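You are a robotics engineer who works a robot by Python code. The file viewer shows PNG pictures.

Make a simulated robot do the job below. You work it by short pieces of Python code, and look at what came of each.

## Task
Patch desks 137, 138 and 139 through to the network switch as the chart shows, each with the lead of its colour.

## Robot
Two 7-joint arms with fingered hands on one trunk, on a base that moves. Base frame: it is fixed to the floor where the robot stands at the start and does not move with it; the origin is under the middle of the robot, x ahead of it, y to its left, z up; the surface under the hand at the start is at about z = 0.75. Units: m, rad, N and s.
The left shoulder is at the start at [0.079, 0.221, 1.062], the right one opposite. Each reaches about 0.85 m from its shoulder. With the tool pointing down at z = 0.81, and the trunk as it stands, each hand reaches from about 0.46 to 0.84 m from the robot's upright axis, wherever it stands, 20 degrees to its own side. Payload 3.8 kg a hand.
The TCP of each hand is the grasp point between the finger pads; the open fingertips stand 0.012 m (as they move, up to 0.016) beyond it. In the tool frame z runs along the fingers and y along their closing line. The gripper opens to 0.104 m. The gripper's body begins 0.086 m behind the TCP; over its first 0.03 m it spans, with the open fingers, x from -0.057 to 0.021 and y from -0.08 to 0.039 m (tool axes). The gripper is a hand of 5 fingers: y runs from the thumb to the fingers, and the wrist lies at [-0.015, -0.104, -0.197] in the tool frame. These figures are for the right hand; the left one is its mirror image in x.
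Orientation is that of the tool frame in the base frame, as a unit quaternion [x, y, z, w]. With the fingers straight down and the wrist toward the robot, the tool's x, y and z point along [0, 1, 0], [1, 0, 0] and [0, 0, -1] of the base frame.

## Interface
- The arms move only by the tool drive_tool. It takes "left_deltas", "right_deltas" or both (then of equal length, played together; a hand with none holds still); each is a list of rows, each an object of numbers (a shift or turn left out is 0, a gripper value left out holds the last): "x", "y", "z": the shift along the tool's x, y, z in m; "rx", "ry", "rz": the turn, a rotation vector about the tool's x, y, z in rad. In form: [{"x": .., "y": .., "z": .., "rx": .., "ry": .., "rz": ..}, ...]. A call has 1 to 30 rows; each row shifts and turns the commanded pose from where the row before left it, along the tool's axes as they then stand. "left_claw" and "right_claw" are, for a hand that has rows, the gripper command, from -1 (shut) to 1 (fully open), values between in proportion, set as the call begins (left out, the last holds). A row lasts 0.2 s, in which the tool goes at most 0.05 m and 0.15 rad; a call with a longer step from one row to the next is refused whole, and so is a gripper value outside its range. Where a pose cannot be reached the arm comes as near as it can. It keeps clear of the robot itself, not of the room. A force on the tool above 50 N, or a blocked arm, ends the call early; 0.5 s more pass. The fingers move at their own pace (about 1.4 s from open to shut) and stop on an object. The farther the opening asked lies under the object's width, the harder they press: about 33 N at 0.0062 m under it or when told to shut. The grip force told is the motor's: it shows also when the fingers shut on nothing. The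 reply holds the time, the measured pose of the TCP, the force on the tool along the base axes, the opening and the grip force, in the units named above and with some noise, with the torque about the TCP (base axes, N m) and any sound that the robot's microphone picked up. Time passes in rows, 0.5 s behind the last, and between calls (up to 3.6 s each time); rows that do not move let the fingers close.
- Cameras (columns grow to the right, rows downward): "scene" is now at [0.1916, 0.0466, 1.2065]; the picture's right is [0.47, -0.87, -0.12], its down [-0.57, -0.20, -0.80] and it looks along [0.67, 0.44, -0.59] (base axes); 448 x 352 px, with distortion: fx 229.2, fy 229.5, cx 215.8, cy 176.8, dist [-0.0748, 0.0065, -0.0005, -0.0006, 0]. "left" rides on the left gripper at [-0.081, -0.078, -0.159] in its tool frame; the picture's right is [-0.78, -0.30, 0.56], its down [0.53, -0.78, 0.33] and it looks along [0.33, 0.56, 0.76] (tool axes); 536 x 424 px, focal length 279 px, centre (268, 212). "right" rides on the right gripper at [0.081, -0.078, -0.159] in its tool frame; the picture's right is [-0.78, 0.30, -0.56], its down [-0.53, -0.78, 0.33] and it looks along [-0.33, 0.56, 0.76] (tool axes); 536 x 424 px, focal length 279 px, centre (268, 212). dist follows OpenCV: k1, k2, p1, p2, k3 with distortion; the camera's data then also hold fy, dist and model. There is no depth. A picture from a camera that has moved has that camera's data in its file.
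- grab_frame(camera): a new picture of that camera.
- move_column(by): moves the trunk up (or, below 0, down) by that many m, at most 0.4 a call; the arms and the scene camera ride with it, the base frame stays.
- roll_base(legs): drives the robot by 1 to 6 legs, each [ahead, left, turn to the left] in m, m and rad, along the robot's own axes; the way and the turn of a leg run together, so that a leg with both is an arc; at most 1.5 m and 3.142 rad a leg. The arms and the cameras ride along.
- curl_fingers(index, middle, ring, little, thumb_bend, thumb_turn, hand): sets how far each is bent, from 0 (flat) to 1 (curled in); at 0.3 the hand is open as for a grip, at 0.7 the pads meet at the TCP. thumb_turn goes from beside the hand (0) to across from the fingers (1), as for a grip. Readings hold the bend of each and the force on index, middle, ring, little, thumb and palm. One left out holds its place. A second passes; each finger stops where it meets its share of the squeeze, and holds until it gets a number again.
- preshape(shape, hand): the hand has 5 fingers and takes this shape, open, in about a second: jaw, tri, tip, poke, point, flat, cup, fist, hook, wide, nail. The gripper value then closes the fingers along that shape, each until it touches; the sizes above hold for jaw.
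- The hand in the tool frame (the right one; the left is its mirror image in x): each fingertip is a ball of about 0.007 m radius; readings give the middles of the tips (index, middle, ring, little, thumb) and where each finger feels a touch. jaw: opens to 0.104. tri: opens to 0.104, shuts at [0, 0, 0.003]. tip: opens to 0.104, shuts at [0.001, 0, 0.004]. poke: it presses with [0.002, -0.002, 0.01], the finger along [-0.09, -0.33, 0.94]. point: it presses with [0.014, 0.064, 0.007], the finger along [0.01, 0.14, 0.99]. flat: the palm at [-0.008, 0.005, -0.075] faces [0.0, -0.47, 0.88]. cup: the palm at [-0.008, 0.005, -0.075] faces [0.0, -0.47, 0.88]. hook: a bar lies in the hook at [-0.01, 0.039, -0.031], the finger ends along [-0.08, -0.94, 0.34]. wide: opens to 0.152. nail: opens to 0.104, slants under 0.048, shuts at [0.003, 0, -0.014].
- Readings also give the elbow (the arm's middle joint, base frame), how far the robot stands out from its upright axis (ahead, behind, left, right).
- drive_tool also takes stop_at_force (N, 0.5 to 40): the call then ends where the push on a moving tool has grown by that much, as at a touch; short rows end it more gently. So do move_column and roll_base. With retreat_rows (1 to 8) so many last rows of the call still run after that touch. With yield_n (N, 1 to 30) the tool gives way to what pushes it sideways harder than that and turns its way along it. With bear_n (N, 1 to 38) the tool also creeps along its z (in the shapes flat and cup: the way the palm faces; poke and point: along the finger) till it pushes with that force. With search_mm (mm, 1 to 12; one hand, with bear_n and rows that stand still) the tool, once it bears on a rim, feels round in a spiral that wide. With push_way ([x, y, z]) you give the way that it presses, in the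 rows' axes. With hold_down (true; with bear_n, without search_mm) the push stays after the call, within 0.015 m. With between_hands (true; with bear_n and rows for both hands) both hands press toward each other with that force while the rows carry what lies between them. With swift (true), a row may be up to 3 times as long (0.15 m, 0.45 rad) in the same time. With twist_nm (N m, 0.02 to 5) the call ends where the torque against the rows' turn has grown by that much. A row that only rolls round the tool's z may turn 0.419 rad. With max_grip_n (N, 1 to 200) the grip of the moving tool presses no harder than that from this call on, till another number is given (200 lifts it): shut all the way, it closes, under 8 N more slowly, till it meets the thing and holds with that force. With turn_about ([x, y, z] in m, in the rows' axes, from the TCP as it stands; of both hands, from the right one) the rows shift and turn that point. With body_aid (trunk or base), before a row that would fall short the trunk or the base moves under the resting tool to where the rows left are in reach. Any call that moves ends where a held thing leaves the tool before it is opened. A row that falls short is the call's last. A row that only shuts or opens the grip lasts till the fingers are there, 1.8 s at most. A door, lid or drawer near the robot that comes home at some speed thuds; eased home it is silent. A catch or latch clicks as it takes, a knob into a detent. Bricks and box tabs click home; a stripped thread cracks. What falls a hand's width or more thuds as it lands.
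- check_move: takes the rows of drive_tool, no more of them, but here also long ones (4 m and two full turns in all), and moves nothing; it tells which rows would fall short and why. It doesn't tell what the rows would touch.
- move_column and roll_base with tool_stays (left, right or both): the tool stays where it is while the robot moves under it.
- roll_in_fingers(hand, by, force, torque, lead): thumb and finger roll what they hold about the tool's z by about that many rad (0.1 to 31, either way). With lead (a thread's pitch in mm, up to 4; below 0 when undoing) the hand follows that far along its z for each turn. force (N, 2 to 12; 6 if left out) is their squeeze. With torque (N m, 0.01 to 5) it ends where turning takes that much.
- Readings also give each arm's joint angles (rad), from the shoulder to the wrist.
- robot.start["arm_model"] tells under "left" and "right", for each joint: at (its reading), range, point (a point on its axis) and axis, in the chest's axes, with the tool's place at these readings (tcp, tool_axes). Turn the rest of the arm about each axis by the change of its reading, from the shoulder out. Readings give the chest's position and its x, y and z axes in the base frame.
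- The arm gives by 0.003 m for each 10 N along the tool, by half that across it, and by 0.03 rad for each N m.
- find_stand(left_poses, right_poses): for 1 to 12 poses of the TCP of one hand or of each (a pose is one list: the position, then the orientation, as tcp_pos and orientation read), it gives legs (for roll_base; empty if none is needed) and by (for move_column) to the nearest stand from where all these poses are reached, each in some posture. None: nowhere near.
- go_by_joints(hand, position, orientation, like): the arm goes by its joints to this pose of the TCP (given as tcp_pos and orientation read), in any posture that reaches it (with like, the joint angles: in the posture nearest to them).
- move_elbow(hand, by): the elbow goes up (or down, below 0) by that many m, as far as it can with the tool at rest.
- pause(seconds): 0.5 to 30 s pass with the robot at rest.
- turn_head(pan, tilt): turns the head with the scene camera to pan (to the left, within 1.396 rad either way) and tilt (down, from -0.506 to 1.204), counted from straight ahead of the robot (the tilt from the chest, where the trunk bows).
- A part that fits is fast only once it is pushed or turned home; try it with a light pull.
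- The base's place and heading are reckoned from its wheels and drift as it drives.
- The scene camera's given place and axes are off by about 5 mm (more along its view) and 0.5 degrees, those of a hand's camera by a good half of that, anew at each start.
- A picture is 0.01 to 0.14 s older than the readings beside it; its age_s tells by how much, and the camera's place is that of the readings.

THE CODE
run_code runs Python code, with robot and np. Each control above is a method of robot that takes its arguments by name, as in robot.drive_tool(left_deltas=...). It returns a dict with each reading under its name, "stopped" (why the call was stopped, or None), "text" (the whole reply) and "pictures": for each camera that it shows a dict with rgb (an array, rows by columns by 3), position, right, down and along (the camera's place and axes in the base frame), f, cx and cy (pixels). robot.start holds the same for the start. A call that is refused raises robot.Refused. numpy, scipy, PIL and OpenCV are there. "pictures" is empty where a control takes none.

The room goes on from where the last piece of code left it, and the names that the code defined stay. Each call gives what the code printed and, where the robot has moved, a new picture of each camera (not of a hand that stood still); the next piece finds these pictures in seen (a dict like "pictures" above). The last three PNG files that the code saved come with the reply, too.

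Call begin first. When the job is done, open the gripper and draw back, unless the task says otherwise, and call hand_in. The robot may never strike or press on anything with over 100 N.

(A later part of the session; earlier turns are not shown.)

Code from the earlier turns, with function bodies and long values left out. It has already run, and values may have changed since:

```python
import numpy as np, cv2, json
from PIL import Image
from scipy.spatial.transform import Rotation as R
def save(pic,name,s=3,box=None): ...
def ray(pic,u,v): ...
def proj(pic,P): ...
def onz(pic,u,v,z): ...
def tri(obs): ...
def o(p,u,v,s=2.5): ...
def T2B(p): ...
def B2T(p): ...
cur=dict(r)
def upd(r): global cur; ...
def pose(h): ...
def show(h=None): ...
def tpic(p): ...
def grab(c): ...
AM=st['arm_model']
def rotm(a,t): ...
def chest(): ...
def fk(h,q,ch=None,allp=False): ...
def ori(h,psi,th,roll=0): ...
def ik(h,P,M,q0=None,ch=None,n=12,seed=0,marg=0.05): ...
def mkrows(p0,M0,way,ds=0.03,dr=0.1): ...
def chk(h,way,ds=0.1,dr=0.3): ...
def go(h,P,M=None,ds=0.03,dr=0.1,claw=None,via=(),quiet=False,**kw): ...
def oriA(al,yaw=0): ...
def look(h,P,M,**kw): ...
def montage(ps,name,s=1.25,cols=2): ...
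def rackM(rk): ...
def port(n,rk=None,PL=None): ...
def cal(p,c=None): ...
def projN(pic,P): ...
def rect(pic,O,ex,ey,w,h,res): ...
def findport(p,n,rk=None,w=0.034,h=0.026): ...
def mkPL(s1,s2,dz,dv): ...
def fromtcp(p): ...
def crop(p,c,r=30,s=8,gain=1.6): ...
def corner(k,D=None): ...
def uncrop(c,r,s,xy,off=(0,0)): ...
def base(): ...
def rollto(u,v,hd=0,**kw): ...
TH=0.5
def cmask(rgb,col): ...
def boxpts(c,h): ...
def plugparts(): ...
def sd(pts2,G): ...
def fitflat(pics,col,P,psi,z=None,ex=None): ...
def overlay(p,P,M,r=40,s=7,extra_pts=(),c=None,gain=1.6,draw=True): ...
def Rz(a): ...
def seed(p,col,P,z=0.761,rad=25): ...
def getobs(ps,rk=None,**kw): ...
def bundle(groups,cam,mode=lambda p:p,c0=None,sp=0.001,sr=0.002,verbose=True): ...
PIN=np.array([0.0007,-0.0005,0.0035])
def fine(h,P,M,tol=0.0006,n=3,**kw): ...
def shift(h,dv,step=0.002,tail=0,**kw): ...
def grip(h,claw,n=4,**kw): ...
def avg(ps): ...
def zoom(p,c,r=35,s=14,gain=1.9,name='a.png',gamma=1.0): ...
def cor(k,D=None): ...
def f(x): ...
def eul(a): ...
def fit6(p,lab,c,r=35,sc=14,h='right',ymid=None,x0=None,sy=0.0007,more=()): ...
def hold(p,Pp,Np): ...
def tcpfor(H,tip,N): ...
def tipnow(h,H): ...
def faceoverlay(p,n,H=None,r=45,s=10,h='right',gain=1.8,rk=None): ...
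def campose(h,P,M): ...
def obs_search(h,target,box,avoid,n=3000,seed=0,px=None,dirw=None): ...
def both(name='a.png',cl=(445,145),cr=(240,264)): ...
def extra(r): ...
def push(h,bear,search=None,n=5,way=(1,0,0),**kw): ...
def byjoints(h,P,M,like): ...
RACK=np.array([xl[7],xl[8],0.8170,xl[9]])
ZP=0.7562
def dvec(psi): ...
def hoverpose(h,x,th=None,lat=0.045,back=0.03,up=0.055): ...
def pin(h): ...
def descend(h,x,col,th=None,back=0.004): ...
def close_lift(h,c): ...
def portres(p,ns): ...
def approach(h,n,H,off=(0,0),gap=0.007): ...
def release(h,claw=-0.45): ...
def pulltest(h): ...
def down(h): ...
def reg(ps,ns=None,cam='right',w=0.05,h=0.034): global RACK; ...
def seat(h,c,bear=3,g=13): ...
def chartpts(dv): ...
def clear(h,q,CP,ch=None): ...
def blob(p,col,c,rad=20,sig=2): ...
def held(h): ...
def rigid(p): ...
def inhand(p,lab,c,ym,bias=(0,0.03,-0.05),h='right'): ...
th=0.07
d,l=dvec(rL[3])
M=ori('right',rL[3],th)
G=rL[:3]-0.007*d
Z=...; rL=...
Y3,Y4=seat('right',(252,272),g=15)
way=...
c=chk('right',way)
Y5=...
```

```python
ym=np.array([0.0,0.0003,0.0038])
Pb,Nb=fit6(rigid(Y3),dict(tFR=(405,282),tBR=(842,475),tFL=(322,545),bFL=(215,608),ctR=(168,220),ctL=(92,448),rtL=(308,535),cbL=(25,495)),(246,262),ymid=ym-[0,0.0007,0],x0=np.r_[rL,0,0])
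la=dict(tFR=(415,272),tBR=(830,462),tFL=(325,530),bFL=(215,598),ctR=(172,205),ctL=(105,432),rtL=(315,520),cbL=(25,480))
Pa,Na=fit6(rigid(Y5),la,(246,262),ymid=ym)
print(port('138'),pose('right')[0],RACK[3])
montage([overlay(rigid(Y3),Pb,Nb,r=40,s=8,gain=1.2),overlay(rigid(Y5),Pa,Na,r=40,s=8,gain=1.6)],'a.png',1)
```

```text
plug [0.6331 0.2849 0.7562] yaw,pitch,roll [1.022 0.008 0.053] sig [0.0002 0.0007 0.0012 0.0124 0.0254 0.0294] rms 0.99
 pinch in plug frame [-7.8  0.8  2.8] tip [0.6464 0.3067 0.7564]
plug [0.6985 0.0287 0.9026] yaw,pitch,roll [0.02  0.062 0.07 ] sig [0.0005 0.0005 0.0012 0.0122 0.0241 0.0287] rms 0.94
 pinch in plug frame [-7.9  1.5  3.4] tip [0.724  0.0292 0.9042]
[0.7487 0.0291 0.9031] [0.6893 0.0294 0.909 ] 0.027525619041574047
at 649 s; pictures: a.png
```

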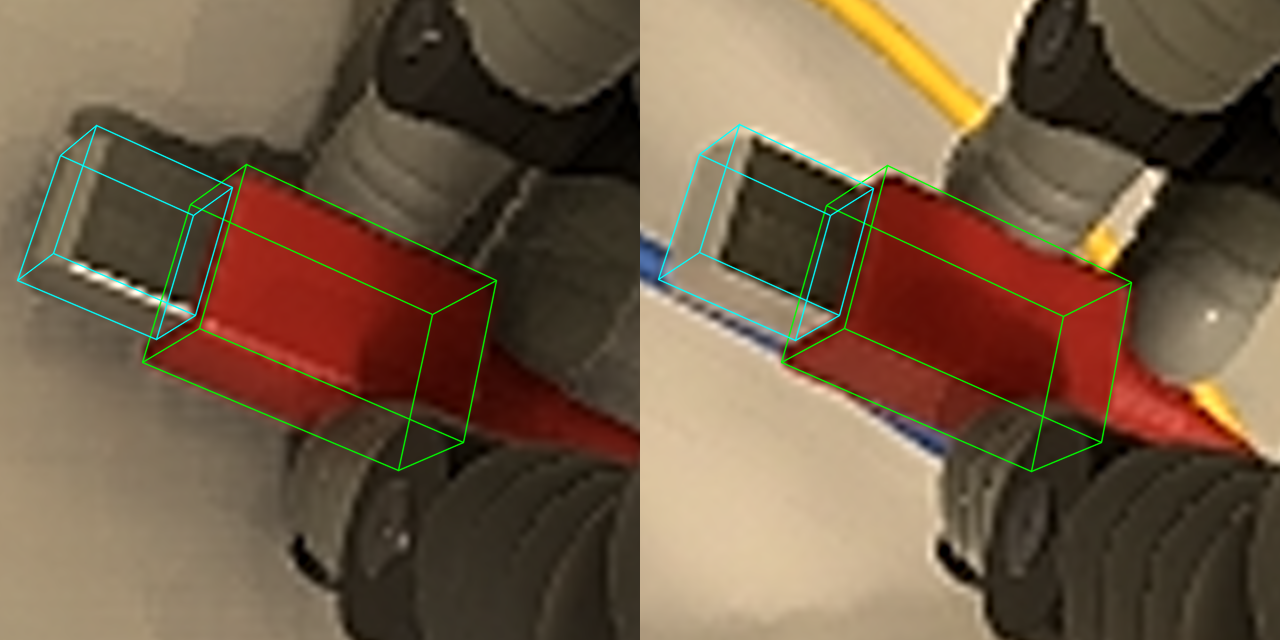

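```python
H=hold(rigid(Y5),Pa,eul([0.02,0.04,0.02]))
Y6=approach('right','138',H)
r=shift('right',[0.014,0,0],0.0006,stop_at_force=2.5)
print('tip-port',((tipnow('right',H)-port('138'))*1000).round(1),r['right_finger forces'],r.get('right_touch'))
Y7=grab('right')
montage([faceoverlay(rigid(p),'138',H,r=40,s=8,gain=1.6) for p in(Y6,Y7)],'a.png',1)
```

```text
go right p [0.6949 0.0285 0.9103] err [-0.0014 -0.0007  0.0005] rot err [ 0.     0.001 -0.008] F [-0.4 -0.  -0.3] w 0.0049 el [ 0.43 -0.07  1.16] stop None
go right p [0.7075 0.0294 0.9094] err [ 0.0003  0.0003 -0.0004] rot err [ 0.001 -0.002 -0.   ] F [-1.2 -0.1 -0.2] w 0.0049 el [ 0.44 -0.06  1.16] stop None
fine [0.7075 0.0294 0.9094] err [ 0.3  0.3 -0.4] rot [ 0.001 -0.002 -0.   ] F [-1.2 -0.1 -0.2]
tip-port [-6.7  0.3 -0.4]
shift [0.7162 0.0269 0.9105] moved [ 8.7 -2.5  1.1] F [-0.8 -0.2 -1.3] w 0.0051 ff [7.7, 6.9, 0.1, 0.0, 14.7, 0.0] stop stopped in row 19 (right hand): the force on the tool changed by as much as was asked; the commanded pose now lies on the row's line, as far along as the tool got
tip-port [ 2.  -2.2  0.7] [7.7, 6.9, 0.1, 0.0, 14.7, 0.0] [[0.0091, 0.0078, 0.0042], [-0.008, 0.0067, 0.0052], None, None, [0.0006, -0.0059, 0.0039]]
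at 655 s; pictures: scene, right, a.png
```

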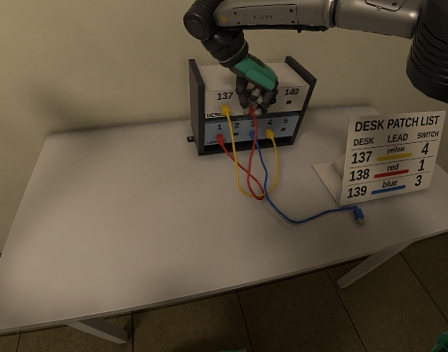

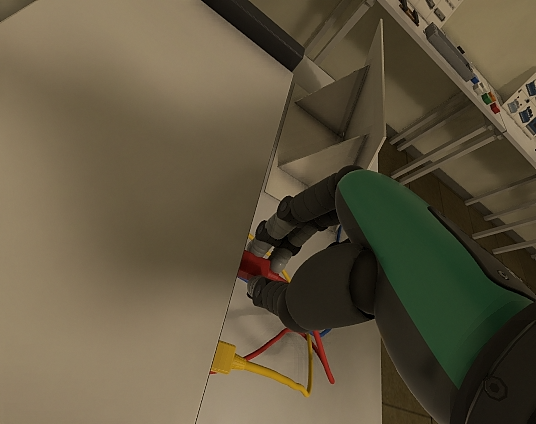

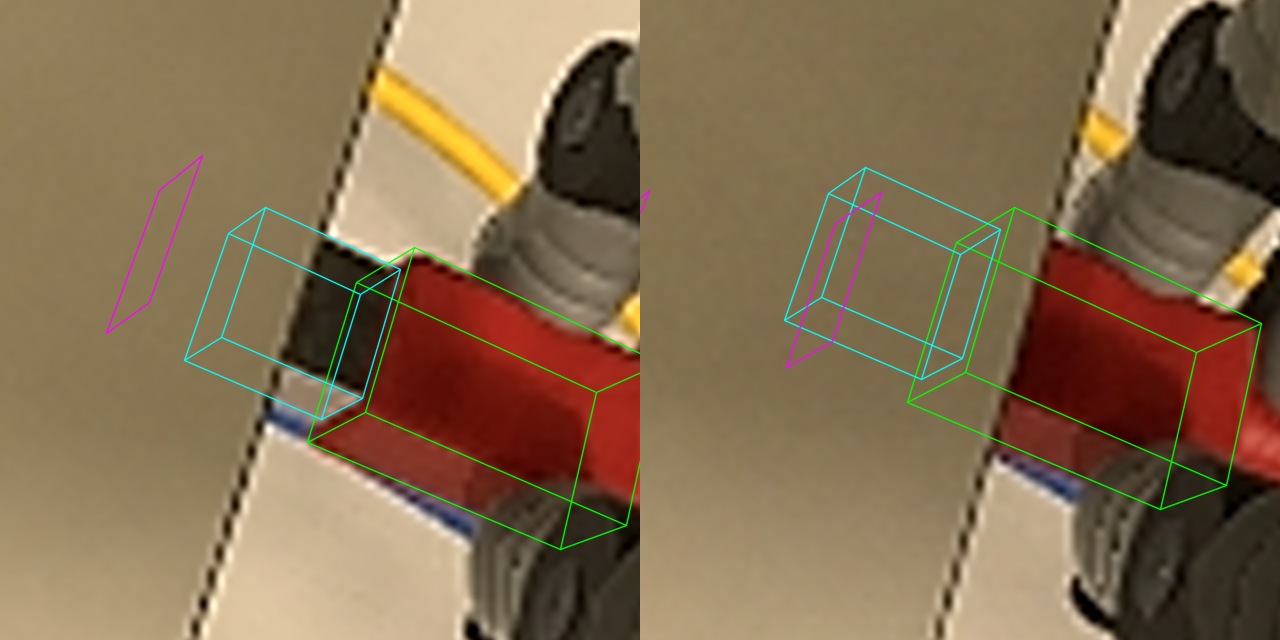

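```python
r=push('right',17,4)
print('tip-port',((tipnow('right',H)-port('138'))*1000).round(1),r['right_fingertips'],r['right_moment'],r.get('right_touch'))
Y8=grab('right');montage([crop(p,(260,268),45,6,1.8)[0] for p in(Y7,Y8)],'a.png',1)
```

```text
push [0.7252 0.0283 0.9123] moved [8.9 1.4 1.8] F [-8.1 -0.6 -0.7] w 0.0047 ff [7.4, 9.8, 0.0, 0.0, 14.4, 0.0] stop stopped in row 5 (right hand): it sank and bears again, or is held from two sides; the commanded pose is now the measured one t 665.9
  >> the right tool went since the first touch: [0.0061, 0.0023, 0.0013]
tip-port [10.4 -2.2  0.2] [[0.0084, 0.0112, 0.0046], [-0.0082, 0.0102, 0.0049], [-0.0248, -0.0035, -0.0654], [-0.0368, -0.0054, -0.0711], [-0.0031, -0.011, 0.0031]] [-0.02, -0.01, -0.01] [[0.0082, 0.0068, 0.0031], [-0.007, 0.0065, 0.0049], None, None, [-0.0023, -0.007, 0.0029]]
at 666 s; pictures: scene, right, a.png
```

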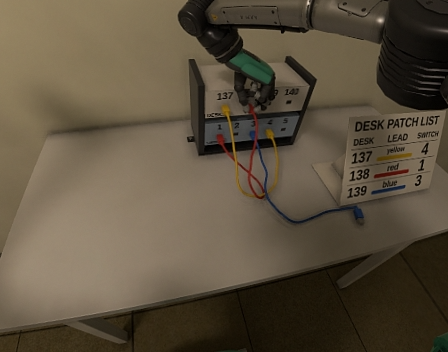

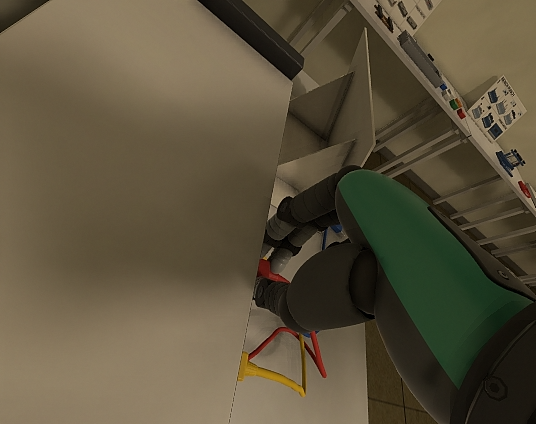

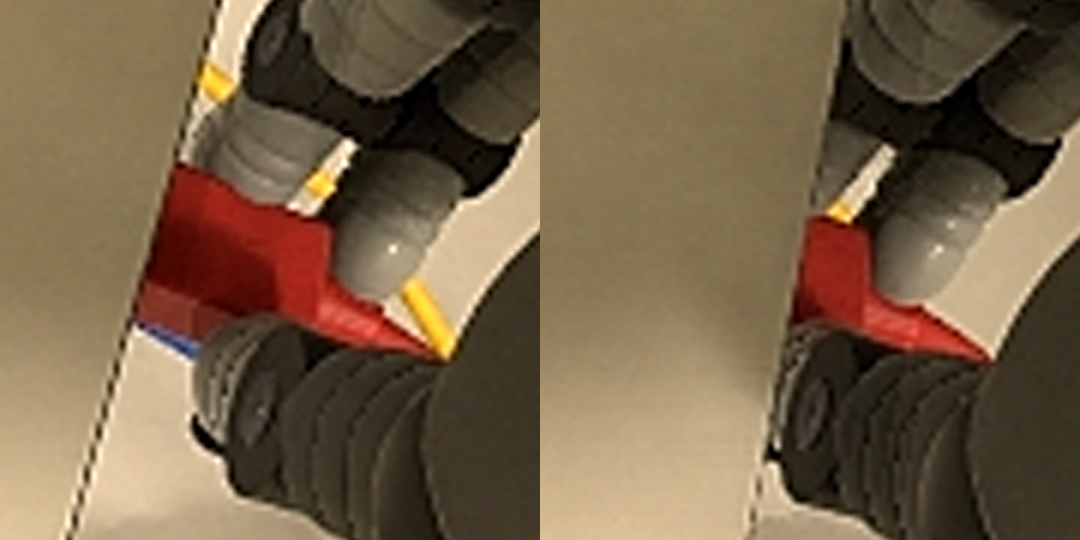

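```python
P,M=pose('right');e=R.from_matrix(M@H[1]).as_euler('ZYX');e[1]*=-1;print('plug ypr',e,'z',M[:,2])
Pt,Mt=tcpfor(H,tipnow('right',H),eul([RACK[3],0.0,0.0]));print(Pt-P)
go('right',Pt,Mt,ds=0.001,dr=0.015,stop_at_force=6)
r=push('right',18,None,n=12)
P,M=pose('right');e=R.from_matrix(M@H[1]).as_euler('ZYX');e[1]*=-1;print('plug ypr',e)
print('tip-port',((tipnow('right',H)-port('138'))*1000).round(1),r['right_fingertips'],r['right_moment'],r.get('right_touch'))
```

```text
plug ypr [-0.0074 -0.0691 -0.0335] z [-0.0362 -0.0587 -0.9976]
[-0.0006 -0.0014 -0.0023]
go right p [0.7238 0.026  0.9091] err [-0.0008 -0.0009 -0.0009] rot err [ 0.004 -0.006  0.   ] F [-5.4  1.7  1.3] w 0.0047 el [ 0.44 -0.05  1.15] stop None
push [0.7251 0.0253 0.9101] moved [ 1.2 -0.7  1. ] F [-14.7   1.1   0.8] w 0.0047 ff [7.0, 15.2, 0.0, 0.0, 16.3, 0.0] stop None t 670.0
plug ypr [ 0.0275 -0.0022  0.0024]
tip-port [10.8 -3.8  0.2] [[0.0092, 0.011, 0.0034], [-0.0083, 0.0096, 0.0036], [-0.0248, -0.0035, -0.0654], [-0.0368, -0.0054, -0.0711], [-0.0036, -0.0101, 0.0035]] [-0.06, 0.03, -0.08] [[0.0077, 0.0073, 0.0034], [-0.0073, 0.0077, 0.005], None, None, [-0.0028, -0.0066, 0.0036]]
at 670 s; pictures: scene, right
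```

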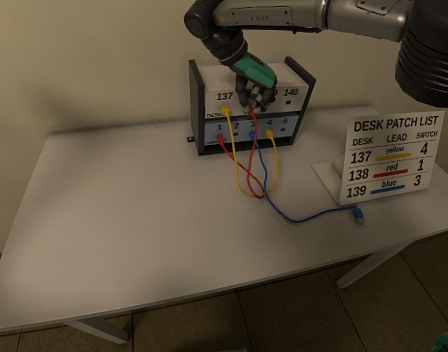

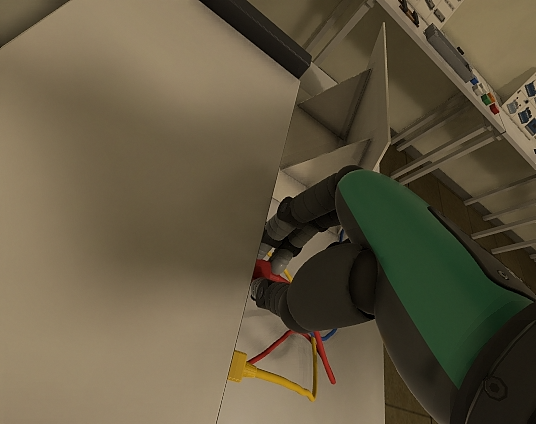

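```python
shift('right',[-0.002,0,0],0.001)
r=shift('right',[0,0.003,0],0.0005,tail=2);print(B2T(r['right_moment']),'tip-port',((tipnow('right',H)-port('138'))*1000).round(1))
r=push('right',20,None,n=14)
print('tip-port',((tipnow('right',H)-port('138'))*1000).round(1),r['right_fingertips'],B2T(r['right_moment']),r.get('right_touch'),B2T(r['right_wrist_force']))
```

```text
shift [0.725  0.0254 0.91  ] moved [-0.1  0.  -0.1] F [-16.5   1.3   2.4] w 0.0047 ff [7.1, 15.1, 0.0, 0.1, 16.3, 0.1] stop None
shift [0.7249 0.0259 0.91  ] moved [-0.1  0.6  0. ] F [-13.4  -2.6   0.6] w 0.0048 ff [8.2, 14.7, 0.0, 0.0, 14.6, 0.1] stop None
[-0.0399  0.0831 -0.08  ] tip-port [10.7 -3.4  0.2]
push [0.7288 0.0272 0.9094] moved [ 3.9  1.2 -0.6] F [-17.8  -3.3   1.1] w 0.0048 ff [8.2, 15.3, 0.0, 0.1, 14.1, 0.0] stop None t 675.6
  >> heard: snap
tip-port [14.6 -2.2 -0.5] [[0.0094, 0.0117, 0.0039], [-0.0083, 0.0096, 0.0036], [-0.0248, -0.0035, -0.0654], [-0.0368, -0.0054, -0.0711], [-0.0027, -0.0103, 0.0029]] [-0.0164  0.0619 -0.1   ] [[0.0079, 0.0071, 0.0042], [-0.0068, 0.008, 0.0044], None, None, [-0.0023, -0.0063, 0.0027]] [-13.8517  -2.4206   1.1   ]
at 676 s; pictures: scene
```

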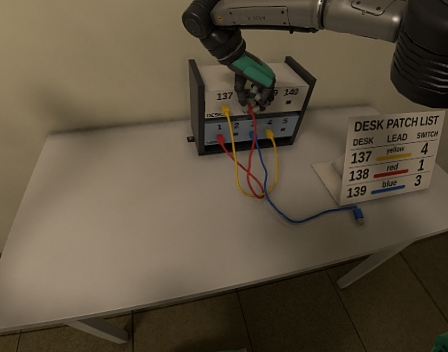

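```python
import inspect
show('right')
F=pulltest('right')
print(F)
show('right')
```

```text
right p [0.7288 0.0272 0.9094] x [ 0.996 -0.077  0.034] z [ 0.032 -0.029 -0.999] F [-13.9  -2.4   1.1] w 0.0048 g 15.1 ff [8.2, 15.3, 0.0, 0.1, 14.1, 0.0]
   q [2.159, 0.278, -2.093, 1.084, -1.583, 1.824, -0.831] elbow [ 0.449 -0.043  1.152]
   stopped: None t 675.6
shift [0.7275 0.0273 0.911 ] moved [-1.4  0.2  1.6] F [-3.8 -0.9 -0.5] w 0.0047 ff [7.9, 9.7, 0.0, 0.0, 14.6, 0.0] stop stopped in row 2 (right hand): the force on the tool changed by as much as was asked; the commanded pose now lies on the row's line, as far along as the tool got
pull [-4.3 -0.9  0.9] [0.7275 0.0275 0.9108]
shift [0.727  0.0284 0.9094] moved [-0.5  0.9 -1.4] F [ 1.2 -0.2  1.1] w 0.0046 ff [9.3, 6.0, 0.1, 0.0, 15.7, 0.0] stop stopped in row 7 (right hand): the force on the tool changed by as much as was asked; the commanded pose now lies on the row's line, as far along as the tool got
pull [ 1.  -0.   1.5] [0.727  0.0284 0.9094]
shift [0.7266 0.0288 0.9092] moved [-0.4  0.4 -0.2] F [ 0.9 -1.   3.4] w 0.0046 ff [9.3, 5.9, 0.0, 0.0, 15.6, 0.0] stop stopped in row 5 (right hand): the force on the tool changed by as much as was asked; the commanded pose now lies on the row's line, as far along as the tool got
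pull [ 1.3 -0.9  2.6] [0.7269 0.0292 0.9093]
shift [0.7266 0.0296 0.9091] moved [-0.2  0.4 -0.2] F [0.5 0.4 2.1] w 0.0046 ff [9.3, 5.4, 0.0, 0.0, 15.6, 0.1] stop stopped in row 5 (right hand): the force on the tool changed by as much as was asked; the commanded pose now lies on the row's line, as far along as the tool got
pull [0.9 0.4 2.1] [0.7266 0.0293 0.909 ]
shift [0.7265 0.0288 0.9093] moved [-0.1 -0.5  0.3] F [1.9 1.3 1.8] w 0.0045 ff [8.3, 5.6, 0.1, 0.0, 16.1, 0.1] stop stopped in row 6 (right hand): the force on the tool changed by as much as was asked; the commanded pose now lies on the row's line, as far along as the tool got
pull [2.  1.4 1.7] [0.726  0.0283 0.9085]
[1.9997 1.4137 1.72  ]
right p [0.726  0.0283 0.9085] x [ 0.997 -0.071  0.036] z [ 0.034 -0.027 -0.999] F [2.2 1.4 3. ] w 0.0045 g 15.4 ff [8.2, 5.6, 0.2, 0.1, 16.2, 0.0]
   q [2.166, 0.295, -2.086, 1.121, -1.585, 1.822, -0.813] elbow [ 0.443 -0.049  1.151]
   stopped: None t 685.7
at 686 s; pictures: scene
```

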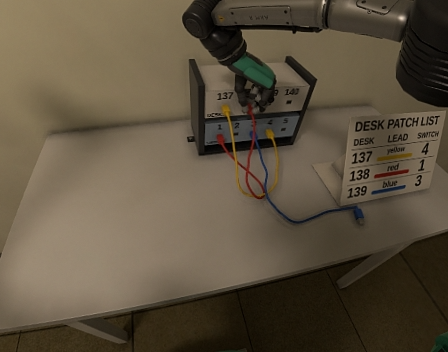

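```python
F=pulltest('right')
r=release('right',-0.5)
show('right')
```

```text
shift [0.726  0.0285 0.9084] moved [-0.   0.2 -0.1] F [0.8 0.1 2. ] w 0.0045 ff [8.7, 6.0, 0.0, 0.0, 15.9, 0.0] stop stopped in row 4 (right hand): the force on the tool changed by as much as was asked; the commanded pose now lies on the row's line, as far along as the tool got
pull [2.  0.4 1.7] [0.7259 0.0284 0.9084]
shift [0.7256 0.0275 0.9093] moved [-0.3 -1.   0.9] F [3.  1.1 0.6] w 0.0045 ff [8.4, 6.0, 0.0, 0.0, 15.9, 0.0] stop stopped in row 7 (right hand): the force on the tool changed by as much as was asked; the commanded pose now lies on the row's line, as far along as the tool got
pull [3.7 1.1 1.1] [0.7255 0.0274 0.9092]
grip w 0.028 g 0.0 ff [0.0, 0.0, 0.0, 0.0, 0.0, 0.1] F [0.8 0.2 0.1] p [0.7252 0.0272 0.9088] tips [0.0079, 0.0201, 0.004] [0.0001, -0.0218, 0.0027] None
go right p [0.6752 0.0299 0.9793] err [-0.0001  0.0027  0.0005] rot err [0. 0. 0.] F [-0.2  0.4 -0.1] w 0.028 el [ 0.41 -0.08  1.2 ] stop None
right p [0.6752 0.0299 0.9793] x [ 0.997 -0.073  0.037] z [ 0.035 -0.023 -0.999] F [-0.2  0.4 -0.1] w 0.028 g 0.0 ff [0.0, 0.1, 0.0, 0.0, 0.0, 0.1]
   q [2.368, 0.396, -2.091, 1.368, -1.473, 1.916, -0.742] elbow [ 0.414 -0.079  1.203]
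   stopped: None t 695.4
at 695 s; pictures: scene, right
```

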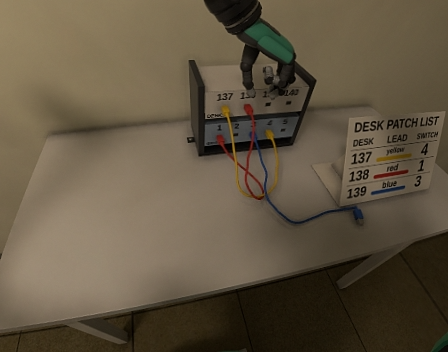

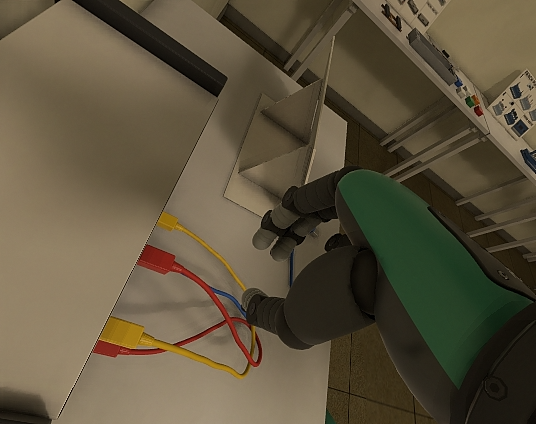

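```python
show('left');print(base())
P=np.array([0.60,-0.02,1.03]);M=ori('right',0.1,0.1)
r=chk('right',[(P,M)])
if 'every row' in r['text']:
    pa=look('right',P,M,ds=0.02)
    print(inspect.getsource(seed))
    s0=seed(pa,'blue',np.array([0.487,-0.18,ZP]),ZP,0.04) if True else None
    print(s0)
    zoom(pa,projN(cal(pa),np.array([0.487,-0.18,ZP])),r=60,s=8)
```

```text
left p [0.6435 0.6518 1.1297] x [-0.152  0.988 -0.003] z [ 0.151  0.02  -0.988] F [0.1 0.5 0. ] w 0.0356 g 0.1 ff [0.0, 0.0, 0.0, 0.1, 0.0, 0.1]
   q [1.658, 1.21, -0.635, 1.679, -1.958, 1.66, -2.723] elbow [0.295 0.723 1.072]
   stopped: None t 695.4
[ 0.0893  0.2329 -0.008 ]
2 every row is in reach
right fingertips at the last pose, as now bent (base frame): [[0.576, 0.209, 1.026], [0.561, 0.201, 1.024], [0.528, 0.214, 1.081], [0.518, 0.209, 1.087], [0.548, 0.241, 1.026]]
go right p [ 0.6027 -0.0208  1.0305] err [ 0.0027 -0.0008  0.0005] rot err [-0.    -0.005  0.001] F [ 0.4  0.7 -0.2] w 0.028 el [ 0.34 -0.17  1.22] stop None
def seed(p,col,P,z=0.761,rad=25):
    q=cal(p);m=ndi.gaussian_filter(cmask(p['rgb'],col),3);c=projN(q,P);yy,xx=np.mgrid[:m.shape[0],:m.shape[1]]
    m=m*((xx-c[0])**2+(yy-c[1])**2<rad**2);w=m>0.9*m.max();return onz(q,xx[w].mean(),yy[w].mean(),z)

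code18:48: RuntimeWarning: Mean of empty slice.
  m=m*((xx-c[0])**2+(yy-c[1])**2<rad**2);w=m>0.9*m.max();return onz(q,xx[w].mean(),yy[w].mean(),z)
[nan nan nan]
at 698 s; pictures: scene, right, a.png
```

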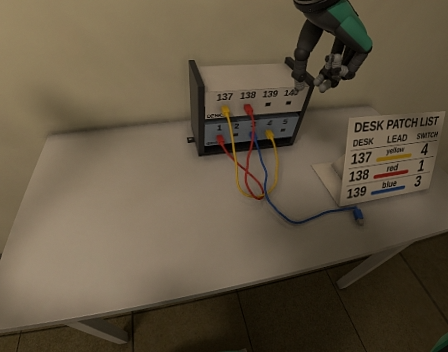

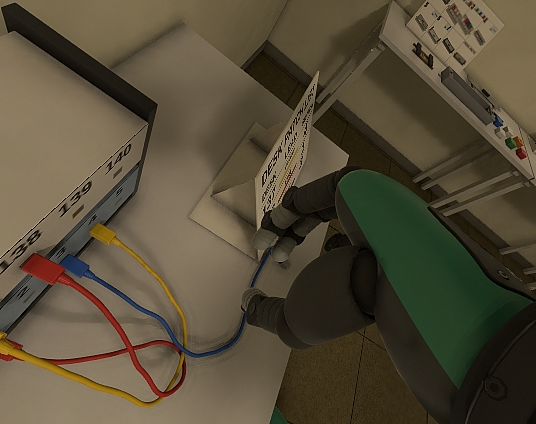

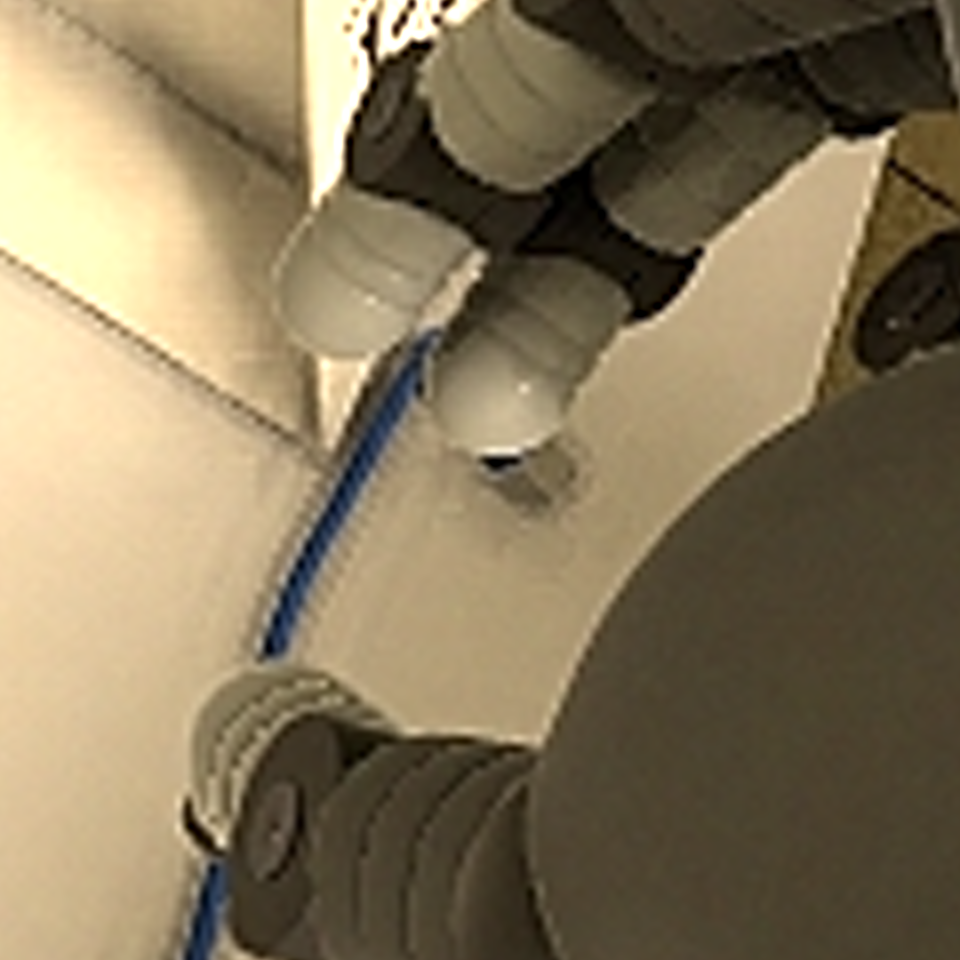

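```python
P=np.array([0.60,-0.22,1.08]);M=ori('right',1.3,0.1)
way=[(np.array([0.61,-0.08,1.08]),ori('right',0.5,0.1)),(P,M)]
r=chk('right',way)
if 'every row' in r['text']:
    pa=look('right',P,M,ds=0.02,via=way[:1])
    pa=avg([grab('right') for i in range(3)])
    s0=seed(pa,'blue',np.array([0.487,-0.18,ZP]),ZP,20)
    print(s0)
    zoom(pa,projN(cal(pa),np.array([0.487,-0.18,ZP])),r=40,s=10)
```

```text
5 every row is in reach
right fingertips at the last pose, as now bent (base frame): [[0.655, 0.05, 1.076], [0.657, 0.033, 1.074], [0.634, 0.008, 1.131], [0.634, -0.004, 1.137], [0.615, 0.036, 1.076]]
go right p [ 0.5993 -0.2205  1.0796] err [-0.0007 -0.0005 -0.0004] rot err [-0.002  0.001 -0.001] F [-0.4  0.7  0.4] w 0.028 el [ 0.21 -0.28  1.1 ] stop None
[ 0.4911 -0.1974  0.7562]
at 701 s; pictures: scene, right, a.png
```

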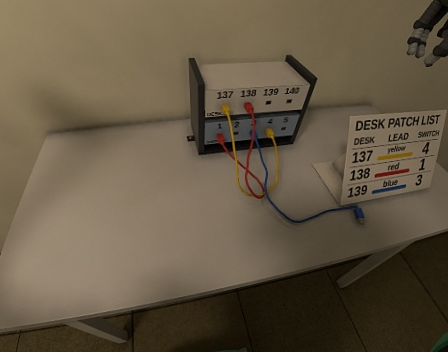

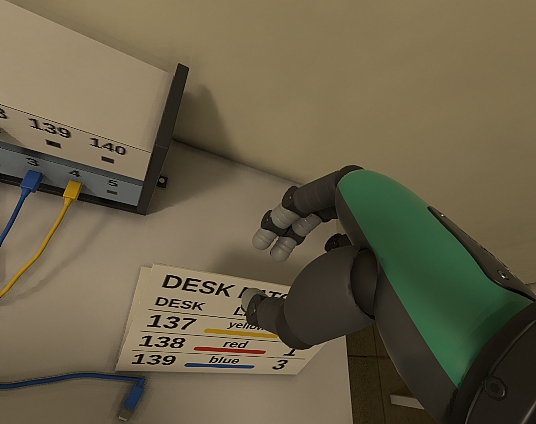

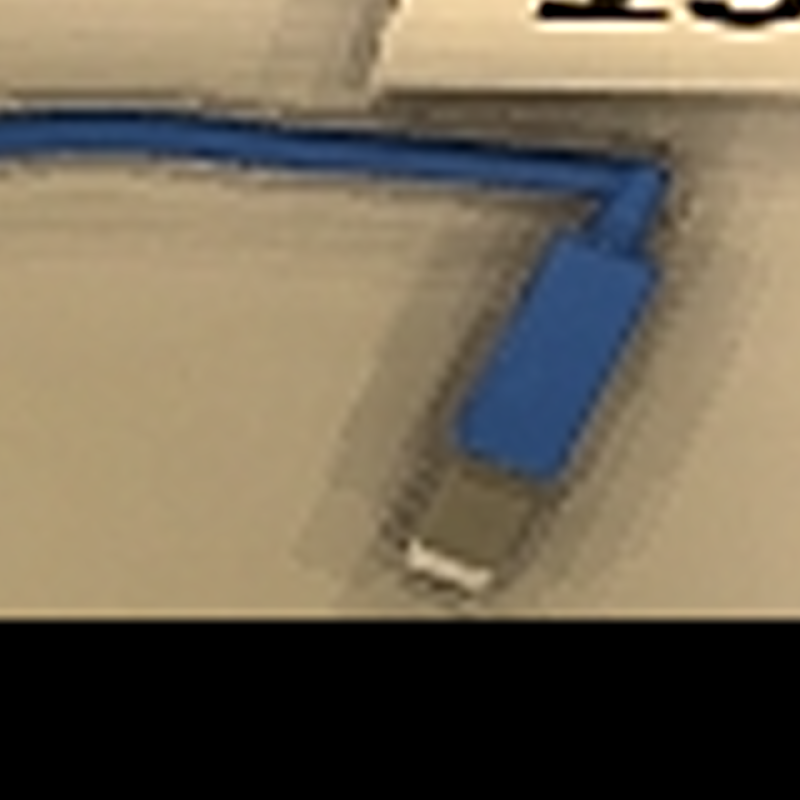

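```python
xb=fitflat([pa],'blue',s0,-3.0,ZP);print(xb)
q=cal(pa)
for nm,uv,z in [('chart BL',(117,371),0.755),('chart BR',(297,375),0.755),('kink',(143,380),0.754),('cord',(70,376),0.754),('cord',(5,385),0.754),('chartTL',(152,264),0.942)]:
    print(nm,onz(q,uv[0],uv[1],z))
Image.fromarray(overlay(pa,xb[:3],Rz(xb[3]),r=40,s=10)).save('a.png')
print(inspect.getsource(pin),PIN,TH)
print(AM['left']['range']);print(AM['right']['range'])
```

```text
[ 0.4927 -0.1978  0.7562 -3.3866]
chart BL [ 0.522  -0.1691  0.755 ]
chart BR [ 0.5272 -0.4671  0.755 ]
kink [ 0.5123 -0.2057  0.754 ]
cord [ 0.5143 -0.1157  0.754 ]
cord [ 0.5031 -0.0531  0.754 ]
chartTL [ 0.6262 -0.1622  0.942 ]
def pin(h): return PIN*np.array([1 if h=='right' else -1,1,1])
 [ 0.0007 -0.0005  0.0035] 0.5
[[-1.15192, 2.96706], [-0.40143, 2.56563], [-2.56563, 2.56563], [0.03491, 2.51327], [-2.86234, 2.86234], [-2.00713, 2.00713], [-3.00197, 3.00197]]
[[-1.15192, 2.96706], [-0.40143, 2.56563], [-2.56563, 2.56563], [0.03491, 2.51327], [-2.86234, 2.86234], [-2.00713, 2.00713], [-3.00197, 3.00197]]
at 701 s; pictures: a.png
```

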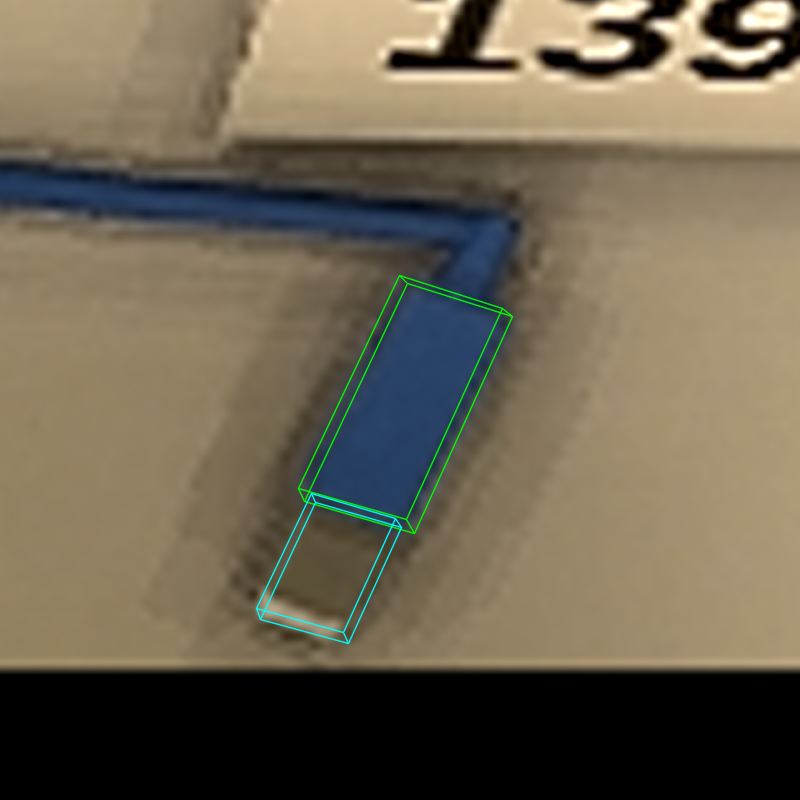

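```python
CP=chartpts(0.008)
def handpts(h):
    sg=1 if h=='right' else -1
    a=[]
    for x in(-0.058,-0.02,0.024):
        for y in(-0.08,-0.04,0,0.04):
            for z in(-0.13,-0.09,-0.05): a.append([x*sg,y,z])
    for x in(-0.02,0.016):
        for y in(-0.035,0.035):
            for z in(-0.025,0.005): a.append([x*sg,y,z])
    return np.array(a)
def handclear(h,P,M):
    X=P+handpts(h)@M.T
    return np.linalg.norm(CP[None]-X[:,None],axis=2).min().round(3)
show('right')
q0=np.array(cur['right_joints']) if 'right_joints' in cur else None
print([k for k in cur if k.startswith('right')])
```

```text
right p [ 0.5995 -0.2205  1.0793] x [0.267 0.959 0.096] z [ 0.027  0.092 -0.995] F [-0.2  0.1 -0.8] w 0.028 g 0.0 ff [0.0, 0.1, 0.0, 0.0, 0.0, 0.0]
   q [2.632, 1.48, -1.822, 1.726, -1.653, 1.511, -2.613] elbow [ 0.215 -0.276  1.1  ]
   stopped: None t 701.0
['right_tcp_pos', 'right_orientation', 'right_wrist_force', 'right_moment', 'right_width', 'right_gripper_force', 'right_shape', 'right_bend', 'right_finger forces', 'right_fingertips', 'right_joint angles', 'right_elbow', 'right_mean force', "right joints allow a turn about the tool's z of", 'right hand out of reach, approached as far as the arm can', 'right_touch']
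at 701 s; pictures: none, as the robot has not moved
```

```python
q0=np.array(cur['right_joint angles'])
def tst(h,P,M,q,nm=''):
    s=ik(h,np.array(P),M,q0=q,n=1)
    if not s: print(nm,'none');return q
    print(nm,s[0].round(2),clear(h,s[0],CP),'hand',handclear(h,np.array(P),M));return s[0]
q=q0
for psi,th in[(0.6,0.3),(-0.245,0.1),(-0.245,0.3),(-0.245,0.5)]:
    q=tst('right',[0.4927,-0.198,0.7625],ori('right',psi,th),q,f'rev {psi} {th}')
qq=q
for psi in(0.3,0.9,1.3,1.5,1.7):
    qq=tst('right',[0.52,-0.07,0.7625],ori('right',psi,0.4),qq,f'lay {psi}')
qq=q
for psi in(-0.3,-0.8,-1.2,-1.5,-1.8,-2.1):
    qq=tst('right',[0.52,-0.07,0.7625],ori('right',psi,0.07),qq,f'pick {psi}')
```

```text
rev 0.6 0.3 [ 2.22  2.09 -2.32  2.38 -2.64  1.11 -1.48] {'forearm': np.float64(0.196), 'elbow': np.float64(0.446), 'wrist': np.float64(0.166), 'cam': np.float64(0.126), 'el': array([ 0.06, -0.25,  1.  ])} hand 0.003
rev -0.245 0.1 [ 2.14  1.43 -2.27  2.16 -2.16  1.75 -0.52] {'forearm': np.float64(0.127), 'elbow': np.float64(0.33), 'wrist': np.float64(0.097), 'cam': np.float64(0.029), 'el': array([ 0.24, -0.27,  1.07])} hand 0.005
rev -0.245 0.3 [ 2.12  1.53 -2.3   2.28 -2.38  1.71 -0.38] {'forearm': np.float64(0.154), 'elbow': np.float64(0.347), 'wrist': np.float64(0.124), 'cam': np.float64(0.063), 'el': array([ 0.21, -0.28,  1.06])} hand 0.008
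rev -0.245 0.5 [ 2.07  1.59 -2.34  2.37 -2.63  1.67 -0.22] {'forearm': np.float64(0.177), 'elbow': np.float64(0.361), 'wrist': np.float64(0.147), 'cam': np.float64(0.097), 'el': array([ 0.19, -0.28,  1.05])} hand 0.008
lay 0.3 [ 2.05  1.33 -2.33  2.46 -2.63  1.56 -0.41] {'forearm': np.float64(0.229), 'elbow': np.float64(0.305), 'wrist': np.float64(0.201), 'cam': np.float64(0.189), 'el': array([ 0.26, -0.27,  1.07])} hand 0.059
lay 0.9 none
lay 1.3 [ 1.86  1.83 -2.08  2.36 -2.38  0.6  -1.85] {'forearm': np.float64(0.177), 'elbow': np.float64(0.42), 'wrist': np.float64(0.147), 'cam': np.float64(0.188), 'el': array([ 0.12, -0.28,  1.05])} hand 0.016
lay 1.5 [ 1.82  1.81 -2.02  2.27 -2.01  0.5  -2.33] {'forearm': np.float64(0.161), 'elbow': np.float64(0.418), 'wrist': np.float64(0.131), 'cam': np.float64(0.182), 'el': array([ 0.13, -0.28,  1.05])} hand 0.008
lay 1.7 [ 1.86  1.78 -2.03  2.18 -1.6   0.52 -2.85] {'forearm': np.float64(0.144), 'elbow': np.float64(0.408), 'wrist': np.float64(0.114), 'cam': np.float64(0.175), 'el': array([ 0.14, -0.28,  1.05])} hand 0.007
pick -0.3 [ 1.95  0.99 -2.06  2.07 -1.86  1.83 -0.16] {'forearm': np.float64(0.179), 'elbow': np.float64(0.232), 'wrist': np.float64(0.172), 'cam': np.float64(0.135), 'el': array([ 0.35, -0.22,  1.08])} hand 0.057
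pick -0.8 [ 1.9   0.93 -1.99  1.87 -1.58  1.87  0.18] {'forearm': np.float64(0.147), 'elbow': np.float64(0.217), 'wrist': np.float64(0.142), 'cam': np.float64(0.082), 'el': array([ 0.37, -0.21,  1.07])} hand 0.063
pick -1.2 [ 1.87  0.93 -1.95  1.72 -1.38  1.85  0.44] {'forearm': np.float64(0.117), 'elbow': np.float64(0.213), 'wrist': np.float64(0.108), 'cam': np.float64(0.038), 'el': array([ 0.37, -0.21,  1.07])} hand 0.074
pick -1.5 [ 1.85  0.95 -1.92  1.65 -1.25  1.81  0.63] {'forearm': np.float64(0.093), 'elbow': np.float64(0.216), 'wrist': np.float64(0.079), 'cam': np.float64(0.01), 'el': array([ 0.36, -0.21,  1.06])} hand 0.08
pick -1.8 [ 1.84  0.99 -1.91  1.6  -1.14  1.75  0.82] {'forearm': np.float64(0.067), 'elbow': np.float64(0.223), 'wrist': np.float64(0.048), 'cam': np.float64(0.009), 'el': array([ 0.35, -0.22,  1.06])} hand 0.064
pick -2.1 [ 1.83  1.06 -1.89  1.58 -1.05  1.66  1.02] {'forearm': np.float64(0.042), 'elbow': np.float64(0.235), 'wrist': np.float64(0.016), 'cam': np.float64(0.034), 'el': array([ 0.34, -0.23,  1.06])} hand 0.042
at 701 s; pictures: none, as the robot has not moved
```

```python
ps=xb[3]+np.pi
xr=np.r_[xb[:3],ps]
Ph,Mh=hoverpose('right',xr,0.25,0.008,0.015,0.04);print(Ph)
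way=[(np.array([0.56,-0.21,1.03]),ori('right',0.6,0.1)),(np.array([0.50,-0.20,0.97]),ori('right',0.0,0.1)),(np.array([0.49,-0.195,0.87]),ori('right',ps,0.15)),(Ph,Mh)]
q=q0
for P,M in way: q=tst('right',P,M,q)
for P,psi in[([0.48,-0.18,0.785],0.2),([0.47,-0.16,0.785],0.7),([0.47,-0.13,0.785],1.2),([0.475,-0.10,0.785],1.6),([0.475,-0.10,0.7625],1.6)]:
    q=tst('right',P,ori('right',psi,0.25),q,f'lay {psi}')
qq=np.array([1.85,0.95,-1.92,1.65,-1.25,1.81,0.63])
for P in([0.475,-0.10,0.7625],[0.475,-0.07,0.80],[0.475,-0.07,0.7625]):
    qq=tst('right',P,ori('right',-1.54,0.07),qq,'pick')
r=chk('right',way)
```

```text
[ 0.4801 -0.1864  0.7962]
 [ 2.59  1.53 -1.87  2.05 -1.97  1.8  -1.79] {'forearm': np.float64(0.297), 'elbow': np.float64(0.366), 'wrist': np.float64(0.267), 'cam': np.float64(0.255), 'el': array([ 0.21, -0.28,  1.09])} hand 0.09
 [ 0.43  1.95 -0.    2.23 -1.75  1.79 -0.98] {'forearm': np.float64(0.258), 'elbow': np.float64(0.432), 'wrist': np.float64(0.228), 'cam': np.float64(0.196), 'el': array([ 0.18, -0.26,  1.18])} hand 0.106
 [ 0.1   1.89  0.02  2.27 -1.87  1.74 -0.54] {'forearm': np.float64(0.186), 'elbow': np.float64(0.392), 'wrist': np.float64(0.156), 'cam': np.float64(0.105), 'el': array([ 0.21, -0.26,  1.15])} hand 0.06
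 [-0.11  1.83 -0.01  2.35 -2.14  1.64 -0.31] {'forearm': np.float64(0.178), 'elbow': np.float64(0.368), 'wrist': np.float64(0.148), 'cam': np.float64(0.084), 'el': array([ 0.22, -0.27,  1.12])} hand 0.035
lay 0.2 [ 0.12  2.09 -0.43  2.46 -2.35  1.18 -0.45] {'forearm': np.float64(0.202), 'elbow': np.float64(0.412), 'wrist': np.float64(0.172), 'cam': np.float64(0.12), 'el': array([ 0.21, -0.25,  1.2 ])} hand 0.029
lay 0.7 none
lay 1.2 none
lay 1.6 [ 0.39  2.2  -0.83  2.39 -2.81  0.08 -1.34] {'forearm': np.float64(0.21), 'elbow': np.float64(0.464), 'wrist': np.float64(0.18), 'cam': np.float64(0.221), 'el': array([ 0.17, -0.24,  1.22])} hand 0.034
lay 1.6 [ 0.39  2.11 -0.87  2.36 -2.81  0.13 -1.41] {'forearm': np.float64(0.199), 'elbow': np.float64(0.449), 'wrist': np.float64(0.169), 'cam': np.float64(0.211), 'el': array([ 0.17, -0.25,  1.2 ])} hand 0.023
pick [ 1.87  1.14 -1.95  1.82 -1.29  1.81  0.66] {'forearm': np.float64(0.084), 'elbow': np.float64(0.255), 'wrist': np.float64(0.055), 'cam': np.float64(0.029), 'el': array([ 0.32, -0.24,  1.06])} hand 0.049
pick [ 1.92  1.11 -1.9   1.87 -1.21  1.86  0.76] {'forearm': np.float64(0.119), 'elbow': np.float64(0.253), 'wrist': np.float64(0.092), 'cam': np.float64(0.052), 'el': array([ 0.33, -0.24,  1.07])} hand 0.081
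pick [ 1.86  1.08 -1.94  1.84 -1.26  1.78  0.74] {'forearm': np.float64(0.107), 'elbow': np.float64(0.242), 'wrist': np.float64(0.083), 'cam': np.float64(0.036), 'el': array([ 0.33, -0.23,  1.06])} hand 0.079
9 right hand would fall short: row 6, 7, 8 (row 6: joint 1, 6 at its end (1 is at the shoulder); short by 0.027 m and 0.192 rad; another posture of the arm reaches the last pose; with body_aid the robot looks for a place from which the rows are in reach)
right fingertips at the last pose, as now bent (base frame): [[0.524, 0.004, 0.794], [0.508, 0.002, 0.79], [0.474, 0.023, 0.844], [0.462, 0.022, 0.848], [0.509, 0.043, 0.794]]
at 701 s; pictures: scene
```

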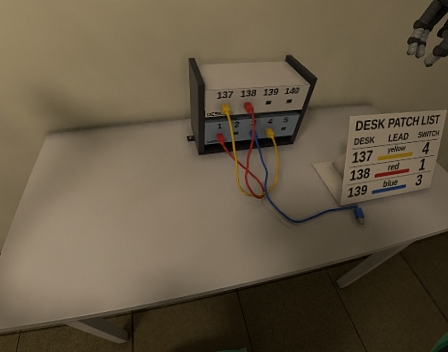

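```python
c0,C0=chest();print(c0,C0.round(3))
def tst(h,P,M,q,nm='',d=(0,0,0)):
    ch=(c0+np.array(d),C0)
    s=ik(h,np.array(P),M,q0=q,n=1,ch=ch)
    if not s: print(nm,'none');return q
    cl=clear(h,s[0],CP,ch)
    print(nm,s[0].round(2),[float(cl[k]) for k in('forearm','wrist','cam')],cl['el'],'hand',handclear(h,np.array(P),M));return s[0]
for d in[(-0.06,0,0),(-0.05,0,0.06)]:
    print(d)
    q=np.array([2.12,1.53,-2.3,2.28,-2.38,1.71,-0.38])
    for P,M in way: tst('right',P,M,q,d=d)
    for P,psi in[([0.48,-0.18,0.785],0.2),([0.47,-0.16,0.785],0.7),([0.47,-0.13,0.785],1.2),([0.475,-0.08,0.785],1.6),([0.475,-0.08,0.7625],1.6)]:
        q=tst('right',P,ori('right',psi,0.25),q,f'lay {psi}',d=d)
    qq=np.array([1.85,0.95,-1.92,1.65,-1.25,1.81,0.63])
    qq=tst('right',[0.475,-0.08,0.7625],ori('right',-1.54,0.07),qq,'pick',d=d)
    qq=np.array([2.159, 0.278, -2.093, 1.084, -1.583, 1.824, -0.831])
    qq=tst('right',[0.732,-0.027,0.909],ori('right',0,0.03),qq,'ins',d=d)
```

```text
[0.1326 0.2331 1.0749] [[ 0.971 -0.001  0.239]
 [ 0.     1.     0.   ]
 [-0.239  0.     0.971]]
(-0.06, 0, 0)
 [ 2.55  1.35 -1.93  1.84 -1.96  1.68 -1.77] [0.297, 0.267, 0.255] [ 0.19 -0.27  1.12] hand 0.09
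 [ 2.64  1.33 -2.18  2.01 -1.93  1.96 -1.06] [0.258, 0.228, 0.196] [ 0.19 -0.27  1.12] hand 0.106
 [ 2.3   1.33 -2.11  2.05 -2.01  1.9  -0.65] [0.186, 0.156, 0.105] [ 0.2  -0.27  1.1 ] hand 0.06
 [ 2.17  1.35 -2.21  2.13 -2.18  1.74 -0.44] [0.178, 0.148, 0.084] [ 0.2  -0.27  1.08] hand 0.035
lay 0.2 [ 2.16  1.56 -2.23  2.27 -2.45  1.51 -0.85] [0.202, 0.172, 0.12] [ 0.14 -0.28  1.06] hand 0.029
lay 0.7 [ 2.1   1.81 -2.17  2.36 -2.53  1.17 -1.39] [0.23, 0.2, 0.173] [ 0.07 -0.28  1.04] hand 0.027
lay 1.2 [ 2.05  1.89 -2.1   2.32 -2.28  0.84 -2.  ] [0.23, 0.2, 0.208] [ 0.05 -0.27  1.04] hand 0.032
lay 1.6 [ 2.04  1.78 -2.09  2.26 -1.97  0.7  -2.48] [0.211, 0.181, 0.23] [ 0.08 -0.28  1.04] hand 0.039
lay 1.6 [ 2.01  1.75 -2.14  2.23 -2.03  0.63 -2.44] [0.2, 0.17, 0.221] [ 0.09 -0.28  1.04] hand 0.03
pick [ 1.84  0.93 -1.92  1.56 -1.24  1.82  0.6 ] [0.102, 0.073, 0.032] [ 0.31 -0.21  1.06] hand 0.069
ins [ 2.06  0.2  -2.12  0.67 -1.63  1.69 -1.19] [0.244, 0.252, 0.302] [ 0.4  -0.02  1.12] hand 0.112
(-0.05, 0, 0.06)
 [ 2.48  1.45 -1.99  1.96 -2.04  1.6  -1.7 ] [0.297, 0.267, 0.255] [ 0.18 -0.27  1.16] hand 0.09
 [ 2.39  1.42 -2.06  2.09 -2.05  1.9  -0.99] [0.258, 0.228, 0.196] [ 0.19 -0.27  1.15] hand 0.106
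 [ 2.2   1.34 -2.18  2.07 -2.08  1.79 -0.56] [0.186, 0.156, 0.105] [ 0.21 -0.27  1.14] hand 0.06
 [ 2.04  1.31 -2.27  2.1  -2.26  1.63 -0.33] [0.178, 0.148, 0.084] [ 0.22 -0.26  1.13] hand 0.035
lay 0.2 [ 2.07  1.5  -2.36  2.21 -2.56  1.4  -0.7 ] [0.202, 0.172, 0.12] [ 0.17 -0.28  1.12] hand 0.029
lay 0.7 [ 2.    1.75 -2.3   2.3  -2.72  1.05 -1.21] [0.23, 0.2, 0.173] [ 0.1  -0.28  1.1 ] hand 0.027
lay 1.2 [ 1.91  1.82 -2.19  2.26 -2.52  0.68 -1.8 ] [0.23, 0.2, 0.208] [ 0.08 -0.28  1.1 ] hand 0.032
lay 1.6 [ 1.87  1.72 -2.14  2.21 -2.17  0.51 -2.34] [0.211, 0.181, 0.23] [ 0.1  -0.28  1.11] hand 0.039
lay 1.6 [ 1.85  1.67 -2.19  2.16 -2.27  0.45 -2.24] [0.2, 0.17, 0.221] [ 0.12 -0.28  1.11] hand 0.03
pick [ 1.74  0.9  -1.96  1.52 -1.29  1.7   0.58] [0.103, 0.073, 0.032] [ 0.32 -0.2   1.1 ] hand 0.069
ins [ 2.    0.25 -2.14  0.8  -1.65  1.62 -1.07] [0.25, 0.252, 0.302] [ 0.41 -0.04  1.17] hand 0.112
at 701 s; pictures: none, as the robot has not moved
```

```python
b=base();rollto(b[0]-0.058,b[1],b[2])
r=upd(robot.preshape(shape='tip',hand='right'));r=grip('right',-0.3,4)
pa=look('right',np.array([0.56,-0.21,1.03]),ori('right',1.0,0.1),ds=0.02)
pa=avg([grab('right') for i in range(3)])
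s0=seed(pa,'blue',xb[:3],ZP,20);xb=fitflat([pa],'blue',s0,xb[3],ZP);print(xb)
Image.fromarray(overlay(pa,xb[:3],Rz(xb[3]),r=40,s=10)).save('a.png')
ps=xb[3]+np.pi
xr=np.r_[xb[:3],ps]
Ph,Mh=hoverpose('right',xr,0.25,0.008,0.015,0.04);print(Ph)
way=[(np.array([0.52,-0.20,0.97]),ori('right',0.5,0.1)),(np.array([0.50,-0.195,0.87]),ori('right',0.1,0.12)),(Ph,Mh)]
r=chk('right',way)
```

```text
base [0.0373 0.2315 0.003 ] None
grip w 0.0365 g 0.0 ff [0.0, 0.0, 0.0, 0.0, 0.0, 0.0] F [-0.  -0.2 -0.1] p [ 0.544  -0.2196  1.0787] tips [0.0004, 0.0256, 0.0043] [-0.0006, -0.0261, 0.0036] None
go right p [ 0.5608 -0.2099  1.03  ] err [0.0008 0.0001 0.    ] rot err [-0.001  0.002 -0.   ] F [ 0.4 -0.2  0.7] w 0.0365 el [ 0.16 -0.28  1.1 ] stop None
[ 0.489  -0.1985  0.7562 -3.3849]
[ 0.4763 -0.1871  0.7962]
6 every row is in reach
right fingertips at the last pose, as now bent (base frame): [[0.515, -0.003, 0.793], [0.489, 0.022, 0.84], [0.472, 0.022, 0.844], [0.459, 0.021, 0.848], [0.506, 0.047, 0.794]]
at 707 s; pictures: scene, right, left, a.png
```

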